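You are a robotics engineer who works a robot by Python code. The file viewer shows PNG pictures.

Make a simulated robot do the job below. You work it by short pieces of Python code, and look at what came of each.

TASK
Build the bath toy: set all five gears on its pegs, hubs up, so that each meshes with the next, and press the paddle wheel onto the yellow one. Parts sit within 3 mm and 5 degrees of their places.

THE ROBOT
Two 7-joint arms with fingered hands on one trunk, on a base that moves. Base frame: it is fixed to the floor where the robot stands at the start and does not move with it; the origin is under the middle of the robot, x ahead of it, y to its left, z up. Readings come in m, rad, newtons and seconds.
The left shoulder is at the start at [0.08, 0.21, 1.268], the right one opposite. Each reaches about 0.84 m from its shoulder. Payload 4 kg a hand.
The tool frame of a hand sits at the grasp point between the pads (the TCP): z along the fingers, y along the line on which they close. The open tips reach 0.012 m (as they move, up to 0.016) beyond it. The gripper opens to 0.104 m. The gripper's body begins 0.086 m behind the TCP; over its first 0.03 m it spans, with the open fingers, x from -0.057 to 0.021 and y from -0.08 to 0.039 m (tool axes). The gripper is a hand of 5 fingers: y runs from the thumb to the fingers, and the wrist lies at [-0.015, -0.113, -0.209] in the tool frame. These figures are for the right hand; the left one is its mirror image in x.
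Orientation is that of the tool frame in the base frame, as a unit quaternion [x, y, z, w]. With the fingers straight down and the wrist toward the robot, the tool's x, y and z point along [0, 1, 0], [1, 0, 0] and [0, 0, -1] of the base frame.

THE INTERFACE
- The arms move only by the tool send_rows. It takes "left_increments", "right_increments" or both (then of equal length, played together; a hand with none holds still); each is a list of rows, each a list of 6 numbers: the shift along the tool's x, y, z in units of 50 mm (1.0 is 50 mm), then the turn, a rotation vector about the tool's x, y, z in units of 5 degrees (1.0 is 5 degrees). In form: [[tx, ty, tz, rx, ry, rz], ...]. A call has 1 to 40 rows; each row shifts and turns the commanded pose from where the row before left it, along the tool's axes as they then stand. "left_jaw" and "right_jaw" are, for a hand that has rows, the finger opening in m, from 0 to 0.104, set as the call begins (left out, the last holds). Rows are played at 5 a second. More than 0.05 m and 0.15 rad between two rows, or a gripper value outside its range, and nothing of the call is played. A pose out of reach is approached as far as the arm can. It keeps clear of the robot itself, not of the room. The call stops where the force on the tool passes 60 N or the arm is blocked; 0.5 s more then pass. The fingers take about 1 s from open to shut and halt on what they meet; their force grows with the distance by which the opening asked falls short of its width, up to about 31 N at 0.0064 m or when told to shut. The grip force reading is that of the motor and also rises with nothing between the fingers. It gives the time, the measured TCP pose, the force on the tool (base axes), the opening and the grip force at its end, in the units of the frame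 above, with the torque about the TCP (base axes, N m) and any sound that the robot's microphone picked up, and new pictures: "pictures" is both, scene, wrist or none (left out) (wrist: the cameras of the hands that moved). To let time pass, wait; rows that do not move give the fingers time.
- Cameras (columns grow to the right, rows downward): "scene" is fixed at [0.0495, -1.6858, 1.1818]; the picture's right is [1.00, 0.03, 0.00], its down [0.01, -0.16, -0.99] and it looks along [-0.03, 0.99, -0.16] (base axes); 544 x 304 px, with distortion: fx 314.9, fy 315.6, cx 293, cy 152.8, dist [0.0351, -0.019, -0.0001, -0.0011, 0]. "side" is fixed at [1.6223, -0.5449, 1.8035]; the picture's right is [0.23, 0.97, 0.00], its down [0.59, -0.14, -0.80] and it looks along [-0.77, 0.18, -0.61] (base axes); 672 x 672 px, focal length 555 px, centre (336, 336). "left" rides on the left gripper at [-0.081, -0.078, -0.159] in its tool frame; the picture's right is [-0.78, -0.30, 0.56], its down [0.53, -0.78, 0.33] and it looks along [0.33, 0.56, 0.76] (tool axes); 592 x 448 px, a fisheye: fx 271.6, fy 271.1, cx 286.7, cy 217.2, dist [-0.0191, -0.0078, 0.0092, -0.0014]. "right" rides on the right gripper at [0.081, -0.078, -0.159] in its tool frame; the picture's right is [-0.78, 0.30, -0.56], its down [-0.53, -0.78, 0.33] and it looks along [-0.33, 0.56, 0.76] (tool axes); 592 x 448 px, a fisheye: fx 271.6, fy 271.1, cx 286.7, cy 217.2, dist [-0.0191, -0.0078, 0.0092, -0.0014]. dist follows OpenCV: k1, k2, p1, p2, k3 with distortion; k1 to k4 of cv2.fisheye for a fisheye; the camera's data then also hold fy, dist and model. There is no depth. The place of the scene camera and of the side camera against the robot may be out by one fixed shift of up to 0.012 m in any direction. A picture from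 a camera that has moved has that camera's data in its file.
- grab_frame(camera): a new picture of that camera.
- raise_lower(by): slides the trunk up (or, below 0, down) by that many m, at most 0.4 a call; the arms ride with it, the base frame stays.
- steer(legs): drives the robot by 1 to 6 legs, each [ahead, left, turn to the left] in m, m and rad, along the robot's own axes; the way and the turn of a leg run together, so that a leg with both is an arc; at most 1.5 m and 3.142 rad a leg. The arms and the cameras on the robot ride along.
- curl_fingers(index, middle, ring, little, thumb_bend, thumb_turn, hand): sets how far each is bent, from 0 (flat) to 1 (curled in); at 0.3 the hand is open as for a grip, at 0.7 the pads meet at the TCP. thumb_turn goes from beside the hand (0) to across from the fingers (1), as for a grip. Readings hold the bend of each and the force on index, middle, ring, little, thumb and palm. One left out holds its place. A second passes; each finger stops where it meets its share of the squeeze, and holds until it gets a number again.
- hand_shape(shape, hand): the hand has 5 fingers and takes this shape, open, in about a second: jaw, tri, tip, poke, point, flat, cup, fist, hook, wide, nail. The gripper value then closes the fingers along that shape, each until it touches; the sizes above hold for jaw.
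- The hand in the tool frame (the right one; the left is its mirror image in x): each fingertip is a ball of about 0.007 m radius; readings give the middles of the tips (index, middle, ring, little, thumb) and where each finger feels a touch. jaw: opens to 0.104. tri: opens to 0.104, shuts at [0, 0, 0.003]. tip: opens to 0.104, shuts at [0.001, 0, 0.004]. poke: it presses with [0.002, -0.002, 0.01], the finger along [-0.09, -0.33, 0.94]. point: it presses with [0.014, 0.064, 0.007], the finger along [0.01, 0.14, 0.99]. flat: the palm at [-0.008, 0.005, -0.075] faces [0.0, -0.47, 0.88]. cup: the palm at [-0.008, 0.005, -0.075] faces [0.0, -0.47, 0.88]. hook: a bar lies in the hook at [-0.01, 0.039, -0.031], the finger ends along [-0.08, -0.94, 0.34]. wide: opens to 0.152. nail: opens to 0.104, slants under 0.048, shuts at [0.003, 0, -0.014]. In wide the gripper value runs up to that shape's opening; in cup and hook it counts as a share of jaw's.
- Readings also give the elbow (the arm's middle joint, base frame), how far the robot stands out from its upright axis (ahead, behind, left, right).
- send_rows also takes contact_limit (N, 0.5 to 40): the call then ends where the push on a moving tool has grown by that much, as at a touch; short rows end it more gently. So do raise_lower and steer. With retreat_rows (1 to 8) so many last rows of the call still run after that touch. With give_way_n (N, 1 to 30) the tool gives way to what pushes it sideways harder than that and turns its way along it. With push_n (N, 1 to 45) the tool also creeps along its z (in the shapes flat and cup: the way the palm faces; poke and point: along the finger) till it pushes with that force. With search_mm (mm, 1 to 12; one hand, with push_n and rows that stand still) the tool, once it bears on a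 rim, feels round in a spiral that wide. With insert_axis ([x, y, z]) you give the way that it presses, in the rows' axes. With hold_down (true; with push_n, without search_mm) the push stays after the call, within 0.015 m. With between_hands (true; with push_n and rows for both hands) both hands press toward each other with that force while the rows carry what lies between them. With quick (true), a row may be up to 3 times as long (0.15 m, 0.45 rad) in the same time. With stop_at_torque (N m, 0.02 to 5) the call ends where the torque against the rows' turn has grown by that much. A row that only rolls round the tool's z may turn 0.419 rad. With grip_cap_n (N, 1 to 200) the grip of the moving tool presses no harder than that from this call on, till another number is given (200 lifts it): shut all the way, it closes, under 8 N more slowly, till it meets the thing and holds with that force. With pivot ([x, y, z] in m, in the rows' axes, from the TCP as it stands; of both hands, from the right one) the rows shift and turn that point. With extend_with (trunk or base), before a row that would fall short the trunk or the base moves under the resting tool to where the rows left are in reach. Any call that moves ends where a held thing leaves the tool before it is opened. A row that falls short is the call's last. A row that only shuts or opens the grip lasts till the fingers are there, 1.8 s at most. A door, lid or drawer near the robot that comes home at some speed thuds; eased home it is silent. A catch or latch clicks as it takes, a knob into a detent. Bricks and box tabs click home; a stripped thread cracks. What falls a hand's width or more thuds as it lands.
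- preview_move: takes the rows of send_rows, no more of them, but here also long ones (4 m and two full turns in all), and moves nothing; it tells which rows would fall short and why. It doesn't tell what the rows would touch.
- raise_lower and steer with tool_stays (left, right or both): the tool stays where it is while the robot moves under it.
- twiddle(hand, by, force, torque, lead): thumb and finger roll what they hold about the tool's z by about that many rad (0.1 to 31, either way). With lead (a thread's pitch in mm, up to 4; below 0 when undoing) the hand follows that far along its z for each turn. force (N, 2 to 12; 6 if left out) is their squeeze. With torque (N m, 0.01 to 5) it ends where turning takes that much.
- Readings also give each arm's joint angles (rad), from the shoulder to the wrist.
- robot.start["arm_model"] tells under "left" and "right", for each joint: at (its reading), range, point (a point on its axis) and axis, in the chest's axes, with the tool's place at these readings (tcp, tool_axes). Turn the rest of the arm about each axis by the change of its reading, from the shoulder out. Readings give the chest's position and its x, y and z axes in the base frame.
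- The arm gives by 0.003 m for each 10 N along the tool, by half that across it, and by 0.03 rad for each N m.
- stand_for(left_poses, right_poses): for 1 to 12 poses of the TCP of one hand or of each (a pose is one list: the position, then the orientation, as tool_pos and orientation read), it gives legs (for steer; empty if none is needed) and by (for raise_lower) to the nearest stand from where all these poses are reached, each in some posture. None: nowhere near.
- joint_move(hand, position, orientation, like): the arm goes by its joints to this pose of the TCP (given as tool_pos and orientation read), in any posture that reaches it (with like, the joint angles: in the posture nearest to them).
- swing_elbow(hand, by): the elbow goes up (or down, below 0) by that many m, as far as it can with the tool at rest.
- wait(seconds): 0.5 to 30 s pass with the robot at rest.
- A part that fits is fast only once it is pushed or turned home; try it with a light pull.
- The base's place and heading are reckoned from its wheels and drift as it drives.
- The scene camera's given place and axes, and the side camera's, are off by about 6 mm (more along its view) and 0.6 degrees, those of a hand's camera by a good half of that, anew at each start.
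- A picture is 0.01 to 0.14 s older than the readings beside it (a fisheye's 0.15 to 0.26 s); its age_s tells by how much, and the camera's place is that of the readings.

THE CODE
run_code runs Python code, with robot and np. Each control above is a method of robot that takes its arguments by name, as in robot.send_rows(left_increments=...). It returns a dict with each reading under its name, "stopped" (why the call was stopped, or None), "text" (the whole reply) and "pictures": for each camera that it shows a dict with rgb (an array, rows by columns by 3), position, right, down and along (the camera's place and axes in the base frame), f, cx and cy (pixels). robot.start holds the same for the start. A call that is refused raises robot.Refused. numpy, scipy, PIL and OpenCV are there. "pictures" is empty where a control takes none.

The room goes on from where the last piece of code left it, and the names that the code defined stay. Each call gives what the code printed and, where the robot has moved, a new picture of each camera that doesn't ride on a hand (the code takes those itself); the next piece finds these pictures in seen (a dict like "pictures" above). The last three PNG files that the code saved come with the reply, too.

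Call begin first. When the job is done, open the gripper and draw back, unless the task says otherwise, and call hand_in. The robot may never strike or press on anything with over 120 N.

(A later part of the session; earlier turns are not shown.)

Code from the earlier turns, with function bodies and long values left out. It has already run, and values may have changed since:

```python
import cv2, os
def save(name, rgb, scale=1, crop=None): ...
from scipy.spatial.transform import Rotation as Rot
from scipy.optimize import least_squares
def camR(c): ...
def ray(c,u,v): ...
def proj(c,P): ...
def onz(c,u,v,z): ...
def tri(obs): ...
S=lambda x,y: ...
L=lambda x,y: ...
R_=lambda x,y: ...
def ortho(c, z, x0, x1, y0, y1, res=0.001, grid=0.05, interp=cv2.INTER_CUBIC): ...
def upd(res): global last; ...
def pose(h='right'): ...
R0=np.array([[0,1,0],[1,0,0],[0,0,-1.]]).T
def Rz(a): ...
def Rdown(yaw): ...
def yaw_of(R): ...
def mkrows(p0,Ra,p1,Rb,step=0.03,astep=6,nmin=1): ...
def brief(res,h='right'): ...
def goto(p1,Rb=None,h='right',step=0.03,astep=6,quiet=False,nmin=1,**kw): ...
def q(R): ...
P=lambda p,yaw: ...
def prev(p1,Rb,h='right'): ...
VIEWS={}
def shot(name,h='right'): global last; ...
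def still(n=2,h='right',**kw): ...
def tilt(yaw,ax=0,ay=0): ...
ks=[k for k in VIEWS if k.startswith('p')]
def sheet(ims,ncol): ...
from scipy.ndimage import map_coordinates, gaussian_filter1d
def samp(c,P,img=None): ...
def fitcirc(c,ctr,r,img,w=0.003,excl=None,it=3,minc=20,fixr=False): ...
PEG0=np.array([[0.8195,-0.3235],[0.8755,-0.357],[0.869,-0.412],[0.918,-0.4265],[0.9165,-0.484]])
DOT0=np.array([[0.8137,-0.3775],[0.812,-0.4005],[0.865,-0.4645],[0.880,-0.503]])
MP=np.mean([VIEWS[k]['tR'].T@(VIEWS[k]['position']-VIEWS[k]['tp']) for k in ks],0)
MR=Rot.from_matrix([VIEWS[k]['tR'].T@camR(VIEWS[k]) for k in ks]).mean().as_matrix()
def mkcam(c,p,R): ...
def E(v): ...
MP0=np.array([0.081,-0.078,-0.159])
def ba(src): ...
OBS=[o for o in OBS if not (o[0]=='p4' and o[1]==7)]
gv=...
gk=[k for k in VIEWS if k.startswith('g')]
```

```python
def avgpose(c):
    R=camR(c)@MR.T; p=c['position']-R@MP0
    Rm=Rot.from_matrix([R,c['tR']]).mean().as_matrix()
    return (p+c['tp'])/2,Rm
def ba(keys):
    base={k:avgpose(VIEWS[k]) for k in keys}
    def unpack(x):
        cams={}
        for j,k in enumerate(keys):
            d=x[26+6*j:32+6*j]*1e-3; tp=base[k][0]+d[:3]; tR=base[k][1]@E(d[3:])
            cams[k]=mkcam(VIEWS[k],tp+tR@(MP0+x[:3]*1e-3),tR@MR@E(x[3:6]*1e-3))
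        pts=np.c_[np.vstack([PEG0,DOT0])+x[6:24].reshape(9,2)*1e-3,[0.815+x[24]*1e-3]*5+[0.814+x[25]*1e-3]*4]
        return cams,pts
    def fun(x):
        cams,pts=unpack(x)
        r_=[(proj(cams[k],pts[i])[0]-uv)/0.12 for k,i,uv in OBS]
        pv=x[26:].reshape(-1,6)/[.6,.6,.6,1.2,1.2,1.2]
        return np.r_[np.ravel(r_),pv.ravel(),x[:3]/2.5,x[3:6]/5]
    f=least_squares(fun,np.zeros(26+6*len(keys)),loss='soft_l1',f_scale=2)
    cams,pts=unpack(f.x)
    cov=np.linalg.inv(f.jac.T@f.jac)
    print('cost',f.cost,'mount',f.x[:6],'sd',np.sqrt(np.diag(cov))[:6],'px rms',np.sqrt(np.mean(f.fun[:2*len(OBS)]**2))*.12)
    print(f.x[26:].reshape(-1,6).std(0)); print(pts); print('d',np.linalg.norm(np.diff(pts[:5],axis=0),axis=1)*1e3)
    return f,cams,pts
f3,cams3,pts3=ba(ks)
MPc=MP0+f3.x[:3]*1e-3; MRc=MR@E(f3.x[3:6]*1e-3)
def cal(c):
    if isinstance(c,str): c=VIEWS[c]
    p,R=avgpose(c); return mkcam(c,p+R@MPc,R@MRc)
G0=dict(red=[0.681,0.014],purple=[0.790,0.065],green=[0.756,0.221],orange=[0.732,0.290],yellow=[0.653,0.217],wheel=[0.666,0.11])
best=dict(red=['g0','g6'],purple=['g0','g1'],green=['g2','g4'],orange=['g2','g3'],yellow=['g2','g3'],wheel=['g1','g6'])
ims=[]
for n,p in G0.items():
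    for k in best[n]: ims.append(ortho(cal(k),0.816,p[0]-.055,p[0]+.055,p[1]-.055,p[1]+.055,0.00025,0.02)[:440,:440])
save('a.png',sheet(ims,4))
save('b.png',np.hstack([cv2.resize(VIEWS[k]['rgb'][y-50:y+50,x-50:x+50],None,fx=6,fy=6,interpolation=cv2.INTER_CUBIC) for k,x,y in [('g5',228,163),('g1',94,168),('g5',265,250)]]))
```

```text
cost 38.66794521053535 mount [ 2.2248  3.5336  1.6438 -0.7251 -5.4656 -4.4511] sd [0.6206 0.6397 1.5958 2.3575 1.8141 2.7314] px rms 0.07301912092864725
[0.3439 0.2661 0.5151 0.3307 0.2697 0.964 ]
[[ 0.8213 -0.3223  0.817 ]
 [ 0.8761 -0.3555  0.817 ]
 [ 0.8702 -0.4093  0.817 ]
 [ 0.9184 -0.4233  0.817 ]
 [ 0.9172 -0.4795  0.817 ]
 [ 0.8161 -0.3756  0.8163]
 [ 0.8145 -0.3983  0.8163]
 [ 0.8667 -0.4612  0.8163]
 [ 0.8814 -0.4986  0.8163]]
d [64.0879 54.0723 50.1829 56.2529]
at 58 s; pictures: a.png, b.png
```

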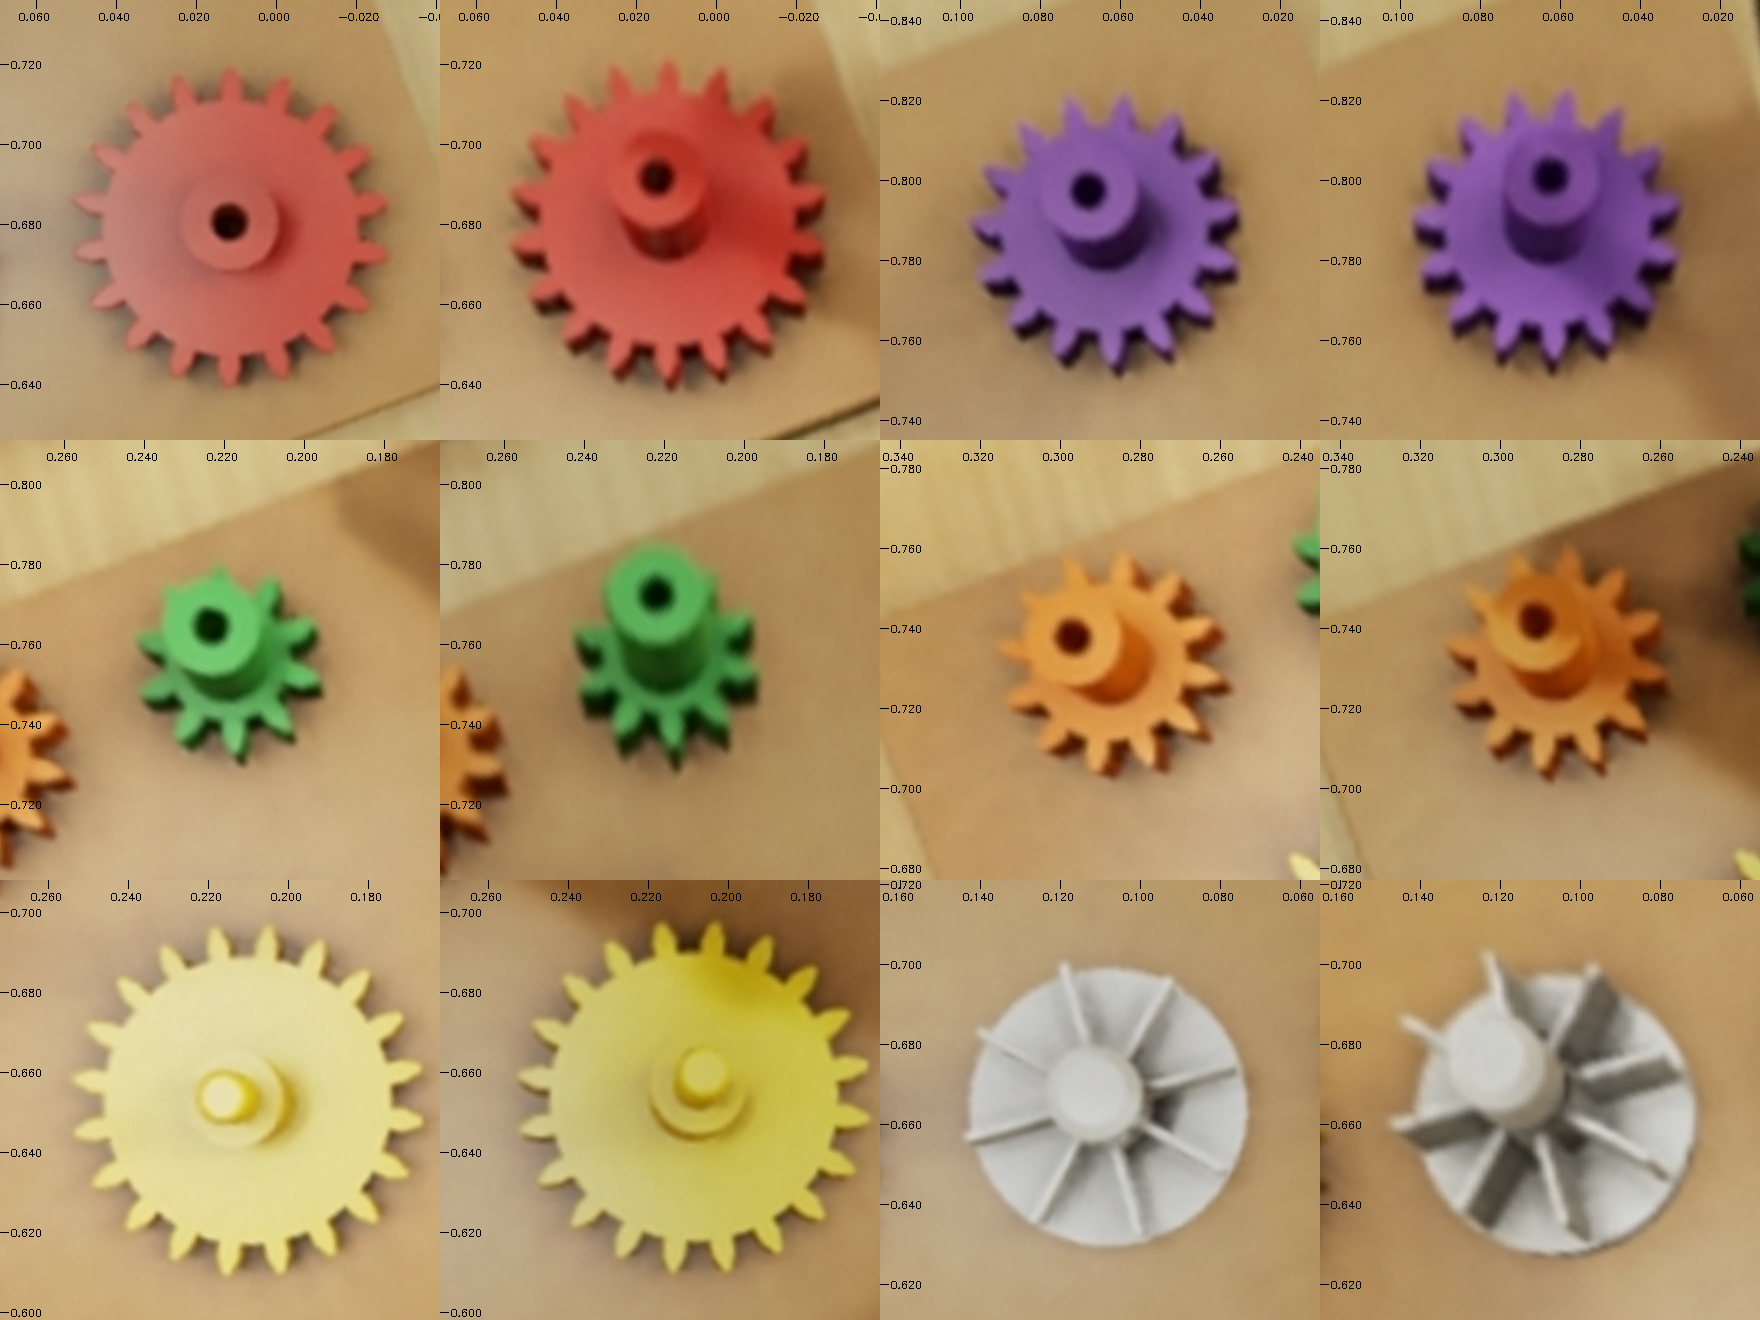

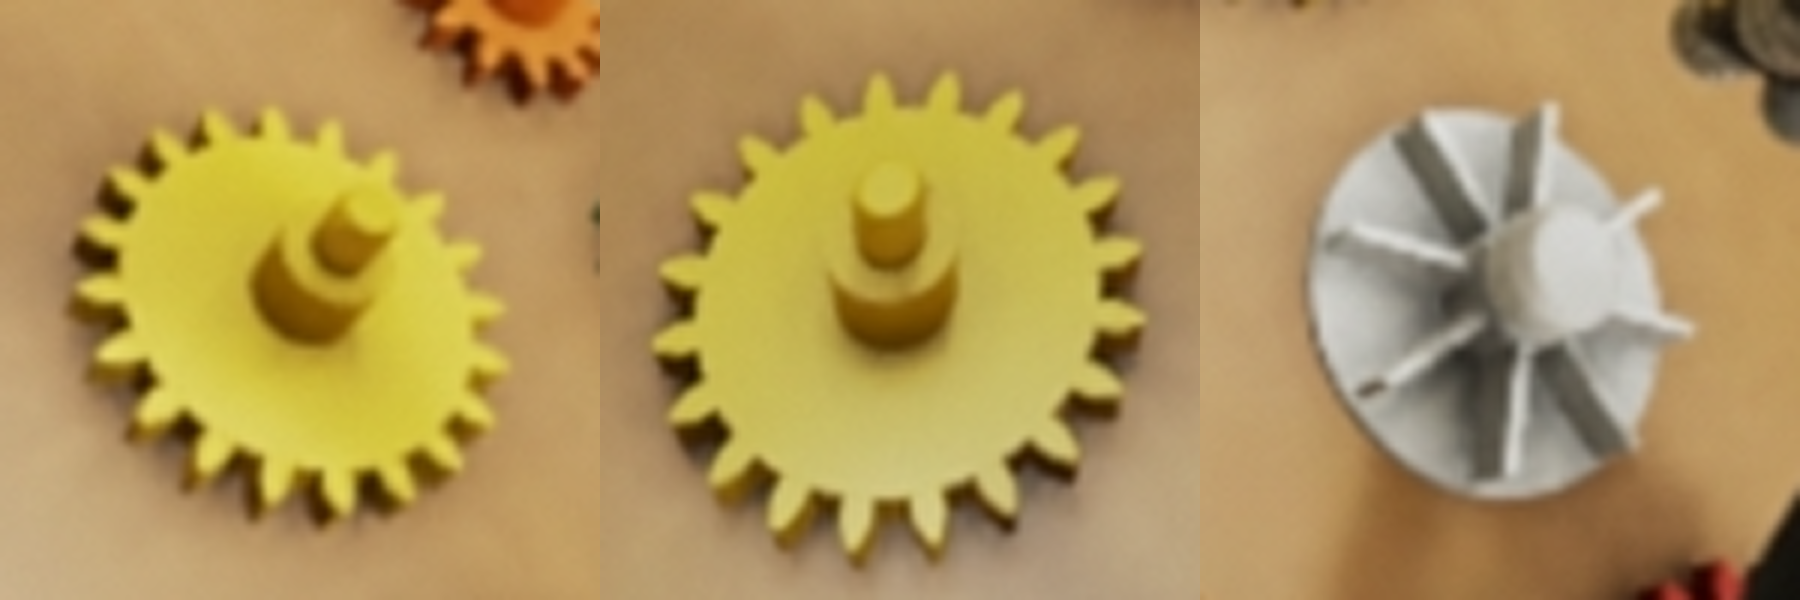

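```python
NT=dict(yellow=20,red=18,purple=15,orange=12,green=10)
def outline(N,prof=((-4,2.55),(-2,2.6),(0,2.35),(2,1.7),(3.9,0.7))):
    rp=2.0*N; pts=[];nrm=[]
    pr=np.array(prof); dd=np.array([-2.5,-1,0.5,2,3.0]); hw=np.interp(dd,pr[:,0],pr[:,1]); sl=(np.interp(dd+.3,pr[:,0],pr[:,1])-np.interp(dd-.3,pr[:,0],pr[:,1]))/.6
    for i in range(N):
        a=2*np.pi*i/N; e=np.array([np.cos(a),np.sin(a),0]); t=np.array([-np.sin(a),np.cos(a),0])
        for sg in (1,-1):
            for d,h,s_ in zip(dd,hw,sl):
                pts.append(e*(rp+d)+sg*h*t); n=sg*t-s_*e; nrm.append(n/np.linalg.norm(n))
        for fr in (0.42,0.5,0.58):
            b=a+2*np.pi/N*fr; e=np.array([np.cos(b),np.sin(b),0]); pts.append(e*(rp-4)); nrm.append(e)
    return np.array(pts)*1e-3,np.array(nrm)
def circ(r,z,n=36):
    th=np.linspace(0,2*np.pi,n,endpoint=False); nn=np.stack([np.cos(th),np.sin(th),0*th],1)
    return nn*r+[0,0,z],nn
from scipy.ndimage import spline_filter
def prep(c):
    if 'spl' not in c: c['spl']=[spline_filter(c['rgb'][...,k].astype(np.float64),3,mode='nearest') for k in range(3)]
    return c['spl']
def spx(c,uv):
    sp=prep(c); sh=uv.shape[:-1]; uv=uv.reshape(-1,2)
    return np.stack([map_coordinates(sp[k],[uv[:,1],uv[:,0]],order=3,mode='nearest',prefilter=False) for k in range(3)],-1).reshape(sh+(3,))
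def imnormals(c,Pw,Nw,axis):
    uv=proj(c,Pw); T=np.cross(axis,Nw); tt=proj(c,Pw+T*1e-4)-uv; nn=proj(c,Pw+Nw*1e-4)-uv
    n=np.stack([tt[:,1],-tt[:,0]],1); n/=np.linalg.norm(n,axis=1)[:,None]+1e-12; n*=np.sign((n*nn).sum(1))[:,None]
    return uv,n
def edgefind(c,uv,n,w=2.0):
    ts=np.arange(-w,w+1e-6,0.1)
    v=spx(c,uv[:,None]+ts[None,:,None]*n[:,None]); g=np.linalg.norm(np.gradient(v,0.1,axis=1),axis=2)
    j=(g*np.exp(-0.5*(ts/w/1.2)**2)).argmax(1)
    # climb to the local maximum
    for _ in range(6):
        i=np.arange(len(j)); jl=np.clip(j-1,0,len(ts)-1); jr=np.clip(j+1,0,len(ts)-1)
        j=np.where(g[i,jl]>g[i,j],jl,np.where(g[i,jr]>g[i,j],jr,j))
    ok=(j>0)&(j<len(ts)-1); gm=g[np.arange(len(j)),j]
    return uv+ts[j][:,None]*n, gm*ok
def escore(c,uv,n):
    return np.linalg.norm(spx(c,uv+0.7*n)-spx(c,uv-0.7*n),axis=-1)
def hubmask(c,Pw,ctr,axis,r=0.013,h=0.021):
    # True where the sight line to the camera is free of the hub
    d=c['position']-Pw; d/=(d@axis)[:,None]; ok=np.ones(len(Pw),bool)
    for hh in np.linspace(0,h,8):
        Q=Pw+d*(hh-((Pw-ctr)@axis))[:,None]; ok&=np.linalg.norm(Q-(ctr+hh*axis),axis=1)>r
    return ok
Z=np.array([0,0,1.])
def coarse(c,N,xy,z,rng=0.005):
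    M,Nn=outline(N); M=M[::2];Nn=Nn[::2]; bestv=(-1,)
    # work on a plane map for speed
    res=0.0005; rr=(2*N+8)*1e-3+rng
    g=np.arange(-rr,rr,res); Pp=np.stack(np.meshgrid(g+xy[0],g+xy[1],[z],indexing='ij'),-1)[:,:,0]
    im=spx(c,proj(c,Pp.reshape(-1,3)).reshape(Pp.shape[:2]+(2,))).astype(np.float32)
    gx,gy=np.gradient(im,axis=0),np.gradient(im,axis=1)
    sh=np.arange(-rng,rng+1e-9,res)
    for ph in np.arange(0,360/N,360/N/24):
        m=M@Rz(ph).T; n=Nn@Rz(ph).T
        ii=np.round((m[:,0][None]+sh[:,None]+rr)/res).astype(int); jj=np.round((m[:,1][None]+sh[:,None]+rr)/res).astype(int)
        sc=np.sqrt(np.linalg.norm(gx[ii[:,None],jj[None]]*n[:,0,None]+gy[ii[:,None],jj[None]]*n[:,1,None],axis=-1)).mean(-1)
        a=np.unravel_index(sc.argmax(),sc.shape)
        if sc[a]>bestv[0]: bestv=(sc[a],xy[0]+sh[a[0]],xy[1]+sh[a[1]],ph)
    return bestv
def fitflat(c,N,xy,z,ph=None,rng=0.005,mask=None):
    if ph is None: _,x,y,ph=coarse(c,N,xy,z,rng)
    else: x,y=xy
    M,Nn=outline(N); X=np.array([x*1e3,y*1e3,ph,1.0])
    W=lambda X:(M*X[3])@Rz(X[2]).T+[X[0]*1e-3,X[1]*1e-3,z]
    for it in range(4):
        Pw=W(X); uv,n=imnormals(c,Pw,Nn@Rz(X[2]).T,Z); e,g=edgefind(c,uv,n,1.6)
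        ok=(g>6)&hubmask(c,Pw,np.array([X[0]*1e-3,X[1]*1e-3,z]),Z)
        if mask is not None: ok&=mask(uv)
        f=least_squares(lambda X:((proj(c,W(X)[ok])-e[ok])*n[ok]).sum(1),X,loss='soft_l1',f_scale=0.25,x_scale=[1,1,1,.02]); X=f.x
    return np.array([X[0]*1e-3,X[1]*1e-3,z]),X[2],X[3],np.sqrt(np.mean(f.fun**2)),ok.mean()
use=dict(red=['g0','g1','g6'],purple=['g0','g1'],green=['g0','g1','g2','g4','g5'],orange=['g1','g2','g3','g4','g5'],yellow=['g1','g2','g3','g4','g5','g6'])
GE={}
for n,N in NT.items():
    ob=[];phs=[]
    for k in use[n]:
        c=cal(k); f=fitflat(c,N,G0[n],0.816,rng=0.007); print(n,k,f[0],np.round(f[1:],3)); ob.append((c,*proj(c,f[0])[0])); phs.append(f[1])
    GE[n]=tri(ob)[0]; print('  ->',tri(ob))
```

```text
yellow g1 [0.6532 0.2124 0.816 ] [10.83   1.     0.218  1.   ]
yellow g2 [0.653  0.2102 0.816 ] [10.927  1.     0.19   1.   ]
yellow g3 [0.6539 0.2086 0.816 ] [10.886  1.005  0.223  1.   ]
yellow g4 [0.6544 0.2107 0.816 ] [10.936  1.009  0.238  1.   ]
yellow g5 [0.6551 0.2126 0.816 ] [10.866  1.006  0.282  0.992]
yellow g6 [0.6537 0.2133 0.816 ] [10.891  1.005  0.306  0.946]
  -> (array([0.6527, 0.2098, 0.8201]), [array([-0.1,  0.3]), array([-0.3, -0.3]), array([-0.6, -1. ]), array([0.3, 0.6]), array([0.2, 0.5]), array([ 0.6, -0.3])])
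red g0 [0.6794 0.0115 0.816 ] [-0.354  0.997  0.322  1.   ]
red g1 [0.6809 0.011  0.816 ] [-0.456  0.999  0.334  1.   ]
red g6 [0.6814 0.0123 0.816 ] [19.661  1.002  0.368  0.962]
  -> (array([0.6796, 0.0117, 0.8193]), [array([ 0.2, -0.6]), array([-0.5,  0.5]), array([0.1, 0.1])])
purple g0 [0.7879 0.064  0.816 ] [15.282  0.999  0.326  0.974]
purple g1 [0.7894 0.0633 0.816 ] [15.147  1.     0.339  0.938]
  -> (array([0.7863, 0.0633, 0.82  ]), [array([ 0.2, -0.4]), array([-0.3,  0.3])])
orange g1 [0.7315 0.2894 0.816 ] [21.996  0.987  0.268  0.756]
orange g2 [0.7315 0.2877 0.816 ] [21.958  0.992  0.284  0.808]
orange g3 [0.7326 0.2863 0.816 ] [22.19   0.999  0.333  0.814]
orange g4 [0.7329 0.2884 0.816 ] [22.136  0.997  0.325  0.763]
orange g5 [0.7333 0.2897 0.816 ] [21.956  0.986  0.382  0.692]
  -> (array([0.73 , 0.286, 0.82 ]), [array([ 0.1, -0.1]), array([-0.2, -0.2]), array([-0.5, -0.7]), array([0.3, 0.5]), array([0.4, 0.2])])
green g0 [0.7546 0.222  0.816 ] [4.963 0.991 0.295 0.731]
green g1 [0.7524 0.2168 0.816 ] [4.673 0.998 0.56  0.692]
green g2 [0.7564 0.2193 0.816 ] [4.793 0.99  0.366 0.731]
green g4 [0.7581 0.2197 0.816 ] [4.783 0.989 0.491 0.662]
green g5 [0.758  0.2216 0.816 ] [5.639 0.979 0.436 0.692]
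  -> (array([0.7535, 0.2183, 0.8196]), [array([0.4, 0.2]), array([ 1.2, -3.1]), array([-1.1,  0.5]), array([-0.4,  1.3]), array([-0.1,  0.8])])
at 58 s; pictures: none, as the robot has not moved
```

```python
def ringscore(cams,xy,zs,rs):
    out=np.zeros((len(zs),len(rs)))
    for c,p in zip(cams,xy):
        for i,z in enumerate(zs):
            for j,r_ in enumerate(rs):
                m,nn=circ(r_,z,24); uv,n=imnormals(c,m+[p[0],p[1],0],nn,Z); out[i,j]+=np.sqrt(escore(c,uv,n)).mean()
    return out/len(cams)
def peak(sc,zs,rs):
    a=np.unravel_index(sc.argmax(),sc.shape); return round(zs[a[0]],4),round(rs[a[1]],4),round(sc[a],2)
GP={}
for n,N in NT.items():
    cams=[cal(k) for k in use[n] if (n,k)!=('green','g1')]
    fs=[fitflat(c,N,GE[n][:2],0.8198,rng=0.002) for c in cams]; xy=[f[0] for f in fs]
    GP[n]=(np.mean(xy,0),fs[0][1]); print(n,GP[n],np.std(xy,0))
    zs=np.arange(0.828,0.862,0.0005)
    if n!='yellow':
        rs=np.arange(0.0035,0.006,0.00025); print(' bore',peak(ringscore(cams,xy,zs,rs),zs,rs))
    else:
        zs2=np.arange(0.846,0.866,0.0005); rs=np.arange(0.004,0.007,0.00025); print(' stub top',peak(ringscore(cams,xy,zs2,rs),zs2,rs))
        zs2=np.arange(0.830,0.845,0.0005); print(' stub foot',peak(ringscore(cams,xy,zs2,rs),zs2,rs))
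    zs=np.arange(0.83,0.845,0.0005);rs=np.arange(0.009,0.013,0.00025); print(' hub',peak(ringscore(cams,xy,zs,rs),zs,rs))
zs=np.arange(0.83,0.85,0.0005); rs=np.arange(0.003,0.005,0.00025)
for i in range(5):
    cams=[cams3[k] for k in ['p1','p2','p5','p6','p10','p11']]
    print('peg',i,peak(ringscore(cams,[pts3[i]]*len(cams),zs,rs),zs,rs))
```

```text
yellow (array([0.6528, 0.2099, 0.8198]), np.float64(10.827309966539088)) [0.0004 0.0006 0.    ]
 stub top (np.float64(0.8495), np.float64(0.0045), np.float64(6.05))
 stub foot (np.float64(0.836), np.float64(0.006), np.float64(6.36))
 hub (np.float64(0.835), np.float64(0.0108), np.float64(4.59))
red (array([0.6795, 0.0117, 0.8198]), np.float64(-0.35259863563942806)) [0.0005 0.0002 0.    ]
 bore (np.float64(0.836), np.float64(0.004), np.float64(10.0))
 hub (np.float64(0.8355), np.float64(0.011), np.float64(5.18))
purple (array([0.7864, 0.0633, 0.8198]), np.float64(15.279107812855656)) [0.0005 0.0002 0.    ]
 bore (np.float64(0.8365), np.float64(0.004), np.float64(10.0))
 hub (np.float64(0.836), np.float64(0.011), np.float64(5.36))
orange (array([0.7301, 0.2861, 0.8198]), np.float64(21.996539329805277)) [0.0003 0.0005 0.    ]
 bore (np.float64(0.836), np.float64(0.004), np.float64(10.68))
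 hub (np.float64(0.836), np.float64(0.011), np.float64(5.92))
green (array([0.7542, 0.219 , 0.8198]), np.float64(4.9459207340538125)) [0.0007 0.0004 0.    ]
 bore (np.float64(0.8365), np.float64(0.0038), np.float64(11.13))
 hub (np.float64(0.836), np.float64(0.011), np.float64(7.01))
peg 0 (np.float64(0.8395), np.float64(0.003), np.float64(5.56))
peg 1 (np.float64(0.8395), np.float64(0.0032), np.float64(7.14))
peg 2 (np.float64(0.8395), np.float64(0.0032), np.float64(6.72))
peg 3 (np.float64(0.839), np.float64(0.0035), np.float64(7.23))
peg 4 (np.float64(0.839), np.float64(0.0032), np.float64(6.54))
at 58 s; pictures: none, as the robot has not moved
```

```python
ob=[];ob2=[]
for k in ['g0','g1','g2','g5','g6']:
    c=cal(k); img=c['rgb'][...,2].astype(np.float32)
    f=fitcirc(c,[0.664,0.107,0.812],0.035,img,0.004,it=4); print(k,f)
    if f: ob.append((c,*proj(c,f[0])[0]))
WP=tri(ob)[0]; print(tri(ob))
cams=[o[0] for o in ob]; xy=[onz(o[0],o[1],o[2],WP[2]) for o in ob]
zs=np.arange(0.825,0.855,0.0005);rs=np.arange(0.008,0.014,0.00025); sc=ringscore(cams,xy,zs,rs); print('wheel hub',peak(sc,zs,rs))
goto([0.66,0.0,0.93],Rdown(45))
for shp in ['tip','tri']:
    upd(robot.hand_shape(shape=shp,hand='right'))
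    for w in [0.045,0.022]:
        res=still(6,right_jaw=w); print(shp,w,res['right_grip_width'],res['right_fingertips'],res['right_bend'])
    c=shot('h_'+shp)
ims=[]
for shp in ['tip','tri']:
    c=cal('h_'+shp); im=cv2.resize(c['rgb'][130:400,130:430],None,fx=3,fy=3,interpolation=cv2.INTER_CUBIC); ims.append(im)
p,R=avgpose(c)
for t in res['right_fingertips']:
    u=proj(c,p+R@np.array(t))[0]; cv2.circle(ims[1],(int((u[0]-130+.5)*3),int((u[1]-130+.5)*3)),28,(0,255,0),1)
save('a.png',np.hstack(ims))
```

```text
g0 (array([0.6634, 0.1085, 0.812 ]), np.float64(0.03522374175175543), np.float64(0.15193610957446263))
g1 (array([0.6649, 0.1085, 0.812 ]), np.float64(0.03523675735446447), np.float64(0.14044040709998484))
g2 (array([0.6649, 0.1069, 0.812 ]), np.float64(0.0354030249218374), np.float64(0.15836435613640895))
g5 (array([0.6658, 0.1085, 0.812 ]), np.float64(0.03547104998532873), np.float64(0.2947047453920327))
g6 (array([0.6645, 0.1085, 0.812 ]), np.float64(0.035316857660946555), np.float64(0.20215455975285704))
(array([0.6641, 0.1078, 0.8141]), [array([ 0.5, -0.6]), array([-0.2,  0.6]), array([-0.8, -0.3]), array([-0.1,  0.5]), array([ 0.5, -0.4])])
wheel hub (np.float64(0.838), np.float64(0.011), np.float64(6.2))
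right t=59.0 p [ 0.6604 -0.0022  0.9296] yaw 45.1 z [-0.002 -0.004 -1.   ] F [-0.4, -0.8, -0.1] w 0.1036 ff 0.1 stop None
tip 0.045 0.0428 [[-0.0003, 0.0288, 0.0034], [-0.0085, -0.0047, -0.0466], [-0.025, -0.0071, -0.0553], [-0.0363, -0.0089, -0.0615], [0.0007, -0.0302, 0.0029]] [0.52, 0.93, 0.95, 0.96, 0.54, 1.0]
tip 0.022 0.0201 [[0.0001, 0.0185, 0.0039], [-0.0085, -0.0047, -0.0466], [-0.025, -0.0071, -0.0553], [-0.0363, -0.0089, -0.0615], [0.0002, -0.0187, 0.0031]] [0.61, 0.93, 0.95, 0.96, 0.62, 1.0]
tri 0.045 0.0445 [[0.0077, 0.0292, 0.0033], [-0.0089, 0.0299, 0.0043], [-0.025, -0.0071, -0.0553], [-0.0372, -0.0074, -0.0616], [0.0003, -0.0298, 0.0027]] [0.53, 0.53, 0.95, 0.96, 0.53, 1.0]
tri 0.022 0.0209 [[0.0087, 0.0183, 0.0044], [-0.0092, 0.0178, 0.0036], [-0.025, -0.0071, -0.0553], [-0.0361, -0.0077, -0.0626], [0.0, -0.0186, 0.0031]] [0.62, 0.62, 0.95, 0.96, 0.62, 1.0]
at 70 s; pictures: scene, side, a.png
```

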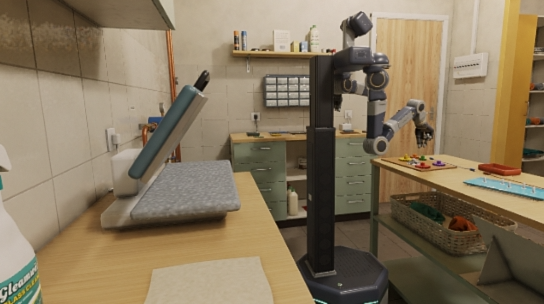

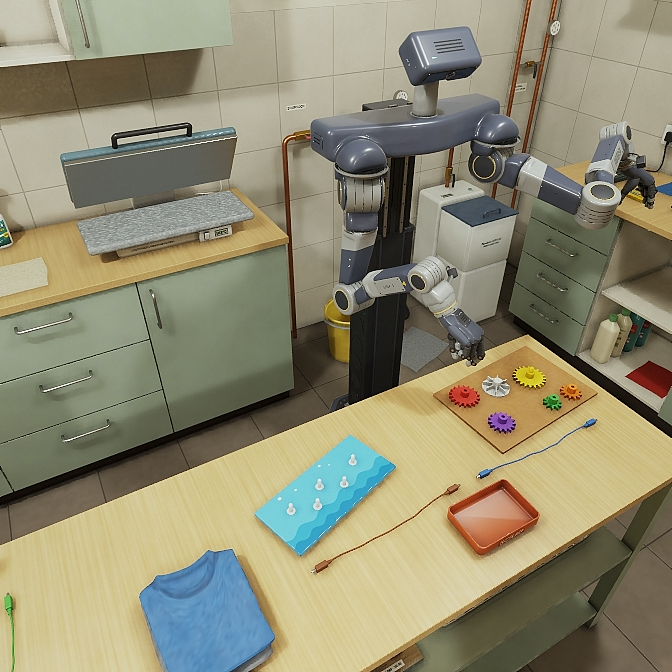

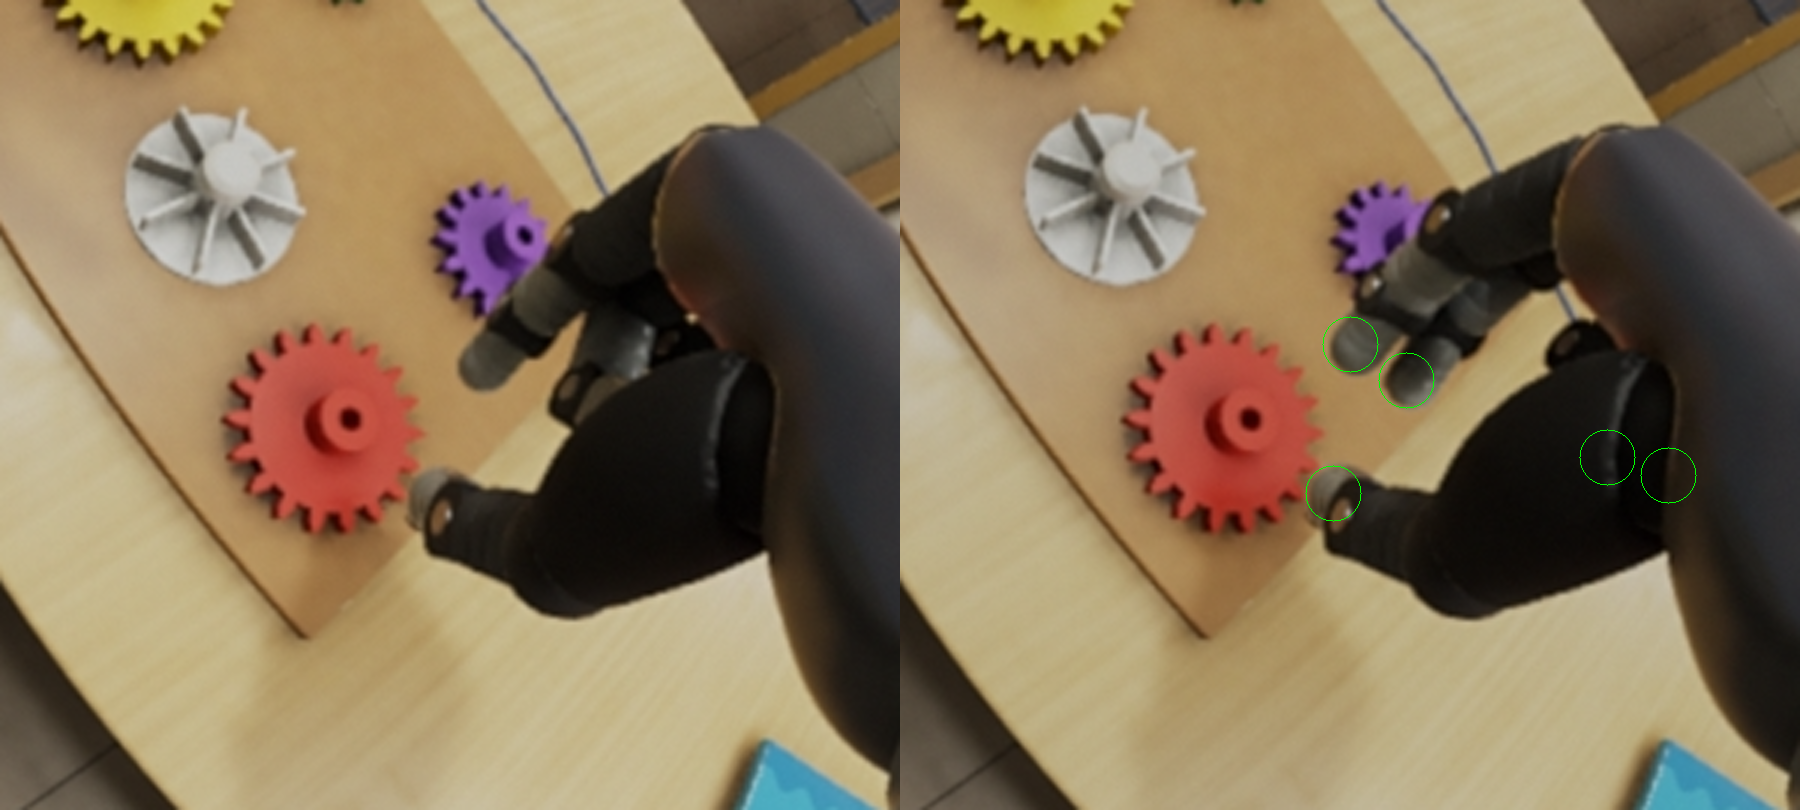

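```python
def rel(dp=(0,0,0),drot=(0,0,0),n=None,tail=2,step=0.02,astep=5,quiet=False,**kw):
    """dp, drot (deg rotvec) in base axes"""
    p0,Ra=pose(); Rb=E(np.radians(drot))@Ra
    rows=mkrows(p0,Ra,p0+np.array(dp,float),Rb,step,astep,n or 1)+[[0]*6]*tail
    res=upd(robot.send_rows(right_increments=rows,**kw))
    if not quiet: brief(res)
    return res
def handmask_from(c):
    pass
def drawfit(c,pts,crop,scale=5,extra=None):
    x0,y0,x1,y1=crop
    im=cv2.resize(np.ascontiguousarray(c['rgb'][y0:y1,x0:x1]),None,fx=scale,fy=scale,interpolation=cv2.INTER_CUBIC)
    for col,Pw in pts:
        for u in proj(c,Pw): cv2.circle(im,(int((u[0]-x0+.5)*scale),int((u[1]-y0+.5)*scale)),1,col,-1)
    return im
def nothand(c):
    hsv=cv2.cvtColor(c['rgb'],cv2.COLOR_RGB2HSV).astype(int)
    chroma=c['rgb'].max(2).astype(int)-c['rgb'].min(2)
    m=((chroma<38)&(hsv[...,2]<150)).astype(np.uint8)
    m=cv2.morphologyEx(m,cv2.MORPH_OPEN,np.ones((5,5),np.uint8)); m=cv2.dilate(m,np.ones((7,7),np.uint8))
    return lambda uv: m[np.clip(uv[:,1].round().astype(int),0,447),np.clip(uv[:,0].round().astype(int),0,591)]==0
HUBY=0.0012
def hover(n,yaw,h=0.862,w=0.042):
    g=GP[n][0]; R=Rdown(yaw)
    goto(np.r_[g[:2],0.91]-R[:,1]*HUBY,R,right_jaw=w,quiet=True)
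    goto(np.r_[g[:2],h]-R[:,1]*HUBY,R,step=0.015,quiet=True); still(2)
def look_pick(n,tag):
    shot(tag); c=cal(tag); f=fitflat(c,NT[n],GP[n][0][:2],0.8198,rng=0.003,mask=nothand(c))
    p,R=avgpose(c); d=f[0]-(p+R[:,1]*HUBY)
    print(n,'fit',f[0],np.round(f[1:],3),'offset mm',d*1e3,'tool z',R[:,2],'yaw',yaw_of(R))
    M,_=outline(NT[n]); save('a.png',drawfit(c,[((0,0,255),M@Rz(f[1]).T+f[0])],(160,170,350,360)))
    return d,f
hover('yellow',45,h=0.865)
d,f=look_pick('yellow','y0')
```

```text
yellow fit [0.6535 0.21   0.8198] [10.936  0.995  0.297  0.858] offset mm [ -0.2295   0.2577 -44.108 ] tool z [-0.0029  0.0031 -1.    ] yaw 44.84107455262782
at 74 s; pictures: scene, side, a.png
```

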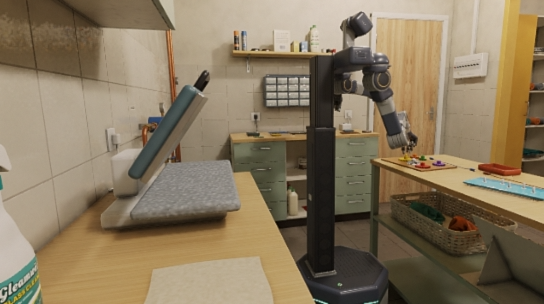

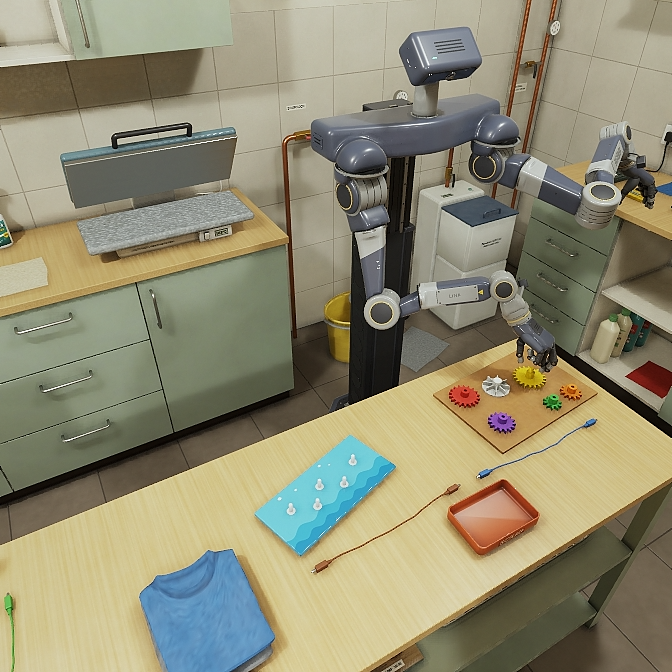

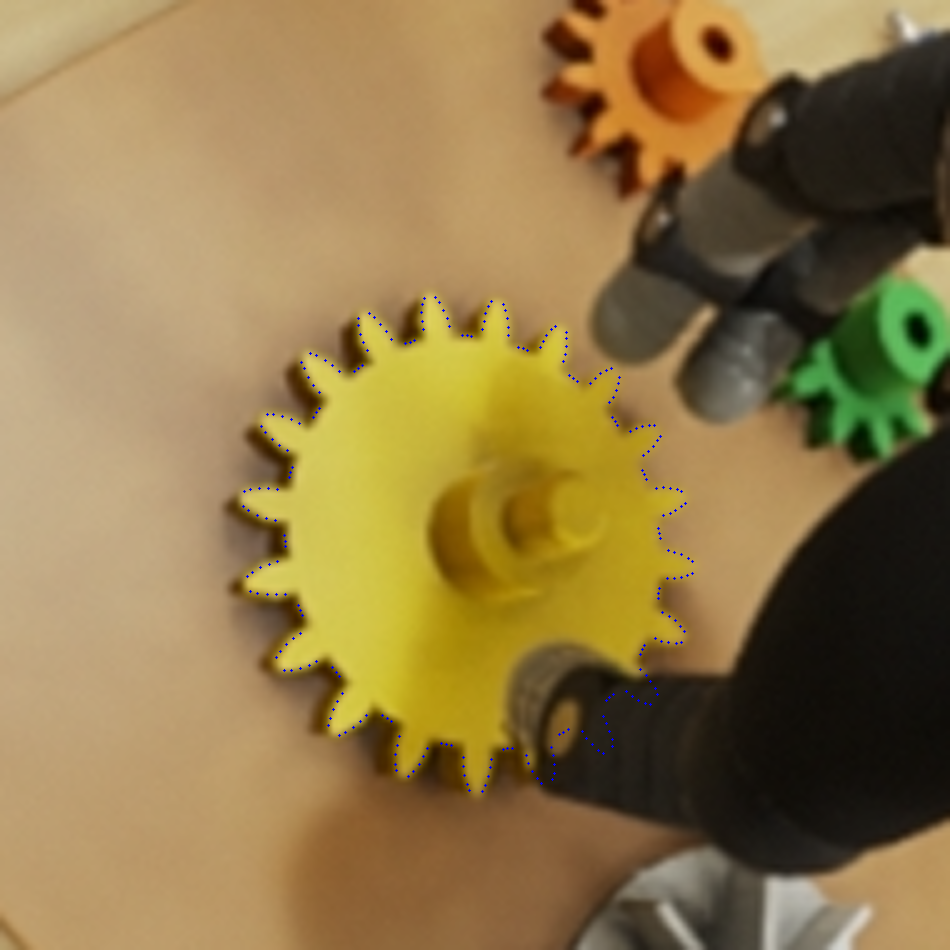

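```python
rel([d[0],d[1],-0.025],step=0.01,right_jaw=0.036)
res=rel([0,0,-0.012],step=0.001,tail=0,contact_limit=3)
print(res['text'])
```

```text
right t=74.6 p [0.6526 0.2081 0.8403] yaw 44.7 z [-0.     0.004 -1.   ] F [-0.2, 0.8, -0.4] w 0.0344 ff 0.1 stop None
right t=78.0 p [0.6537 0.2084 0.8309] yaw 44.7 z [-0.     0.004 -1.   ] F [-0.3, -0.6, -0.5] w 0.0362 ff 0.1 stop stopped in row 13 (right hand): the force on the tool changed by as much as was asked; the commanded pose now lies on the row's line, as far along as the tool got
time: 78.0
left_tool_pos: [0.3005, 0.6798, 1.0983]
left_orientation: [0.042, 0.999, -0.001, 0.001]
left_ft_force: [-0.4, -0.4, 0.7]
left_ft_torque: [0.02, 0.03, 0.02]
left_grip_width: 0.1035
left_finger_force: 0.1
left_shape: jaw
left_bend: [0.3, 0.3, 0.3, 0.3, 0.3, 0.97]
left_finger forces: [0.0, 0.1, 0.0, 0.0, 0.0, 0.0]
left_fingertips: [[-0.0063, 0.0573, 0.003], [0.0111, 0.0589, 0.0042], [0.0277, 0.0601, 0.0004], [0.0434, 0.057, -0.0193], [-0.0009, -0.0586, 0.0026]]
left_joint angles: [0.424, 1.447, 1.286, 1.724, -0.988, -1.454, -0.859]
left_elbow: [0.4957, 0.3842, 1.2213]
right_tool_pos: [0.6537, 0.2084, 0.8309]
right_orientation: [0.385, 0.923, 0.002, -0.001]
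right_ft_force: [-0.3, -0.6, -0.5]
right_ft_torque: [0.01, 0.04, 0.0]
right_grip_width: 0.0362
right_finger_force: 0.1
right_shape: tri
right_bend: [0.56, 0.56, 0.95, 0.96, 0.56, 1.0]
right_finger forces: [0.1, 0.0, 0.0, 0.0, 0.0, 0.1]
right_fingertips: [[0.0089, 0.0244, 0.0039], [-0.0091, 0.0253, 0.0042], [-0.0255, -0.0072, -0.056], [-0.0368, -0.0077, -0.061], [0.0002, -0.0259, 0.0026]]
right_joint angles: [-0.134, 0.429, -0.803, 1.395, 0.028, -1.107, 0.476]
right_elbow: [0.4797, -0.1667, 0.9822]
right joints allow a turn about the tool's z of: [2.094, -2.094]
trunk travel left (down, up): [-0.638, 0.202]
robot x, y, heading: [0.2368, -0.0106, 0.276]
stands out: [0.522, 0.27, 0.729, 0.281]
chest position: [0.2395, -0.0124, 1.2641]
chest axes: [[0.9621, 0.2725, -0.0023], [-0.2726, 0.9621, -0.0014], [0.0019, 0.002, 1.0]]
stopped in row 13 (right hand): the force on the tool changed by as much as was asked; the commanded pose now lies on the row's line, as far along as the tool got
at 78 s; pictures: scene, side
```

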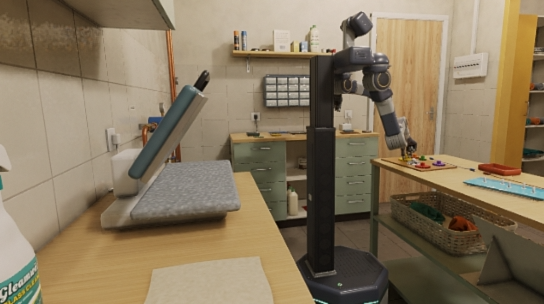

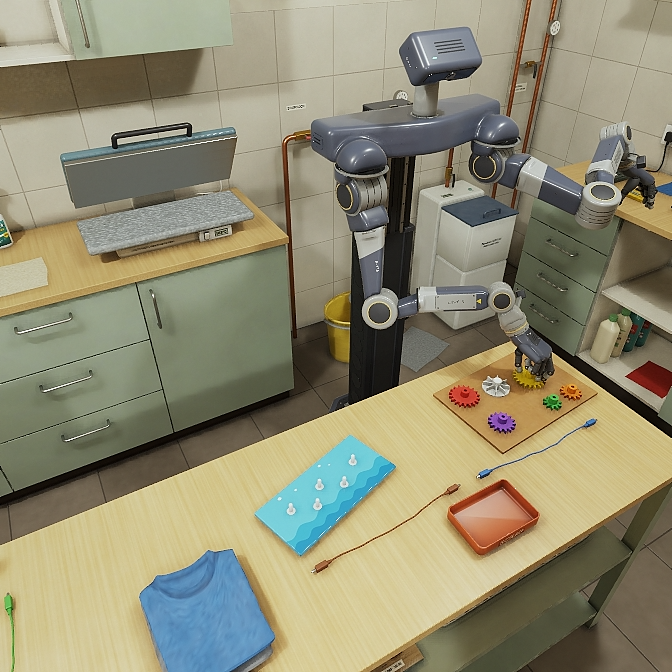

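```python
rel([0,0,0.001])
shot('y1')
res=still(8,right_jaw=0.0,grip_cap_n=15); brief(res); print(res['right_fingertips'],res['right_finger forces']); print(res['text'][-400:])
shot('y2')
res=rel([0,0,0.03],step=0.008); print(res['right_fingertips'],res['right_finger forces'])
shot('y3')
save('a.png',np.hstack([drawfit(VIEWS[k],[],(170,180,350,360),3) for k in ['y1','y2','y3']]))
```

```text
right t=78.6 p [0.6529 0.2074 0.8314] yaw 44.6 z [-0.001  0.003 -1.   ] F [0.4, 0.5, -0.4] w 0.0365 ff 0.1 stop None
right t=81.1 p [0.6527 0.2077 0.8315] yaw 44.7 z [-0.004  0.006 -1.   ] F [-0.2, 0.3, -0.2] w 0.0113 ff 10.5 stop None
[[0.0087, 0.0115, 0.0048], [-0.0093, 0.0113, 0.0027], [-0.0247, -0.0058, -0.0648], [-0.0374, -0.0056, -0.0704], [-0.0003, -0.017, 0.0023]] [7.1, 3.3, 0.0, 0.1, 9.9, 0.1]
.803, 1.4, 0.028, -1.107, 0.473]
right_elbow: [0.4797, -0.1667, 0.9822]
right joints allow a turn about the tool's z of: [2.094, -2.094]
trunk travel left (down, up): [-0.638, 0.202]
robot x, y, heading: [0.2368, -0.0106, 0.276]
stands out: [0.513, 0.27, 0.729, 0.281]
chest position: [0.2394, -0.0124, 1.2641]
chest axes: [[0.9621, 0.2725, -0.0023], [-0.2725, 0.9621, -0.0014], [0.0018, 0.002, 1.0]]
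right t=82.4 p [0.6526 0.2071 0.8626] yaw 44.7 z [-0.004  0.006 -1.   ] F [-0.2, -0.3, -0.5] w 0.0109 ff 10.5 stop None
[[0.0087, 0.0115, 0.0048], [-0.0077, 0.0098, 0.0026], [-0.025, -0.0042, -0.0647], [-0.0374, -0.0056, -0.0704], [-0.0016, -0.0161, 0.0025]] [8.3, 3.5, 0.1, 0.0, 10.3, 0.0]
at 82 s; pictures: scene, side, a.png
```

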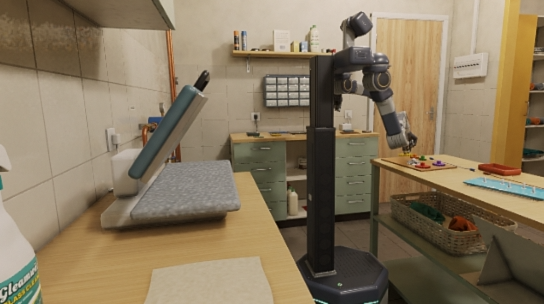

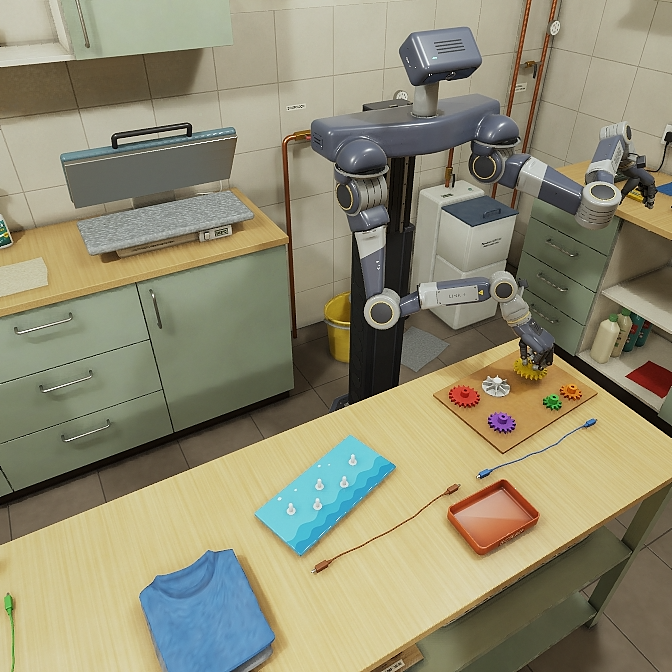

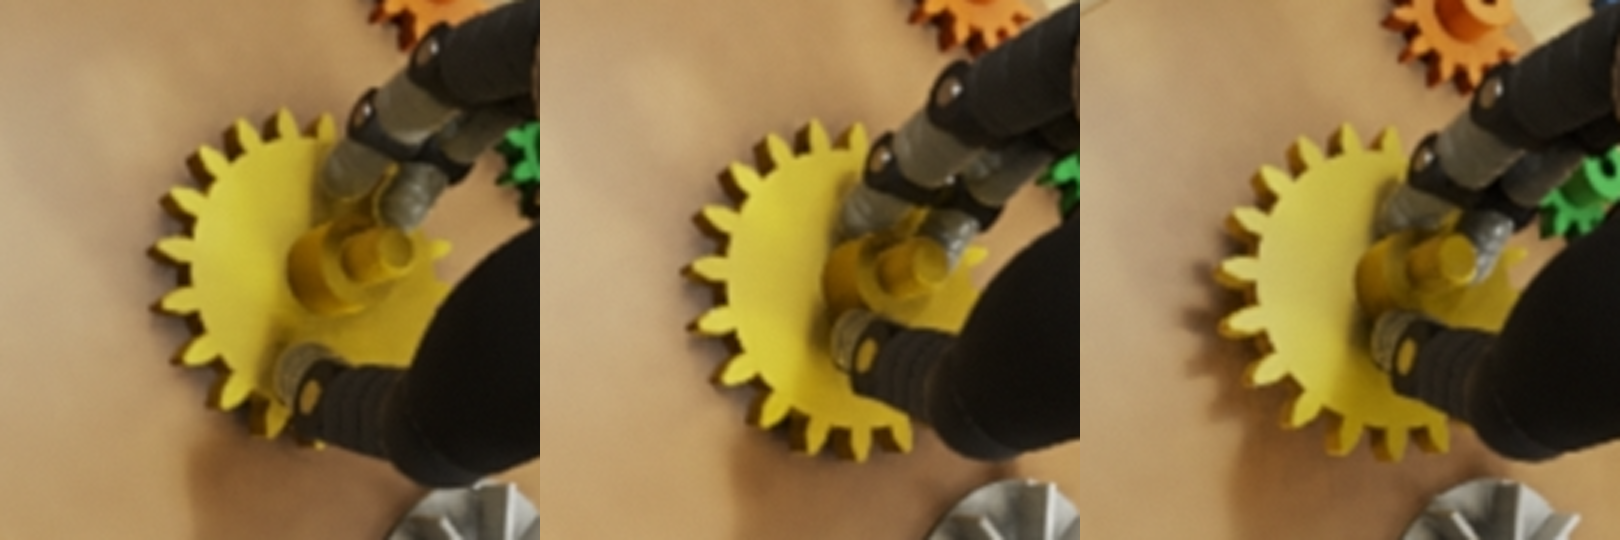

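```python
def hcam(c):
    if isinstance(c,str): c=VIEWS[c]
    prep(c)
    return mkcam(c,R0@MPc,R0@MRc)   # frame H: origin TCP, x thumb->fingers, y left, z up
def colmask(c,name):
    hsv=cv2.cvtColor(c['rgb'],cv2.COLOR_RGB2HSV).astype(int); H=hsv[...,0]*2; S_=hsv[...,1]
    rng=dict(yellow=(44,66),red=(-15,14),purple=(255,300),orange=(16,38),green=(95,150))[name]
    return (((H-rng[0])%360)<=(rng[1]-rng[0]))&(S_>60)
def gearR(X): return E(np.radians([X[3],X[4],0]))@Rz(X[5])
def fit6(c,name,X0,mask=None,it=5,prior=None,w=1.6):
    N=NT[name]; M,Nn=outline(N); M=M*0.998; X=np.array(X0,float)
    W=lambda X:M@gearR(X).T+X[:3]*1e-3
    for k in range(it):
        R=gearR(X); Pw=W(X); uv,n=imnormals(c,Pw,Nn@R.T,R[:,2]); e,g=edgefind(c,uv,n,w if k>1 else w*1.3)
        ok=(g>7)&hubmask(c,Pw,X[:3]*1e-3,R[:,2],0.012,0.017)
        if name=='yellow': ok&=hubmask(c,Pw,X[:3]*1e-3,R[:,2],0.007,0.031)
        if mask is not None: ok&=mask(uv)
        def fun(X):
            r_=((proj(c,W(X)[ok])-e[ok])*n[ok]).sum(1)
            if prior is not None: r_=np.r_[r_,(X-prior[0])/prior[1]*0.3]
            return r_
        f=least_squares(fun,X,loss='soft_l1',f_scale=0.25); X=f.x
    sd=np.sqrt(np.diag(np.linalg.inv(f.jac.T@f.jac)))*0.3
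    return X,sd,np.sqrt(np.mean(f.fun**2)),Pw[ok],np.mean(np.abs(f.fun)<0.35)
def inhand(tag,name,X0=None,prior=None,show=True):
    c=hcam(tag); N=NT[name]; mk=nothand(c)
    if X0 is None:
        bestf=None
        for ph in np.arange(0,360/N,360/N/6):
            for x0 in (-3,0):
                try: f=fit6(c,name,[x0,0,-11.5,0,0,ph],mk,it=3,prior=(np.array([x0,0,-11.5,0,0,ph]),np.array([3,3,1,3,3,30])))
                except Exception as e_: continue
                if bestf is None or f[4]*len(f[3])>bestf[4]*len(bestf[3]): bestf=f
        X0=bestf[0]
    f=fit6(c,name,X0,mk,prior=prior)
    print(tag,'X',f[0].round(2),'sd',f[1].round(2),'rms %.2f n %d'%(f[2],len(f[3])))
    return f[0],drawfit(c,[((0,0,255),f[3])],(180,190,340,350),4)
Xa,ia=inhand('y1','yellow'); Xb,ib=inhand('y2','yellow'); Xc,ic=inhand('y3','yellow')
save('a.png',np.hstack([ia,ib,ic]))
```

```text
y1 X [  3.18   1.   -12.79  -0.16   0.21   2.3 ] sd [0.14 0.12 0.28 0.22 0.19 0.08] rms 0.33 n 144
y2 X [ -0.3    0.64 -13.09  -0.36   0.34   4.23] sd [0.13 0.12 0.26 0.22 0.19 0.08] rms 0.36 n 163
y3 X [-7.25  5.17 -2.07  2.59  2.89  6.64] sd [0.22 0.23 0.46 0.35 0.29 0.12] rms 0.63 n 99
at 82 s; pictures: a.png
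```

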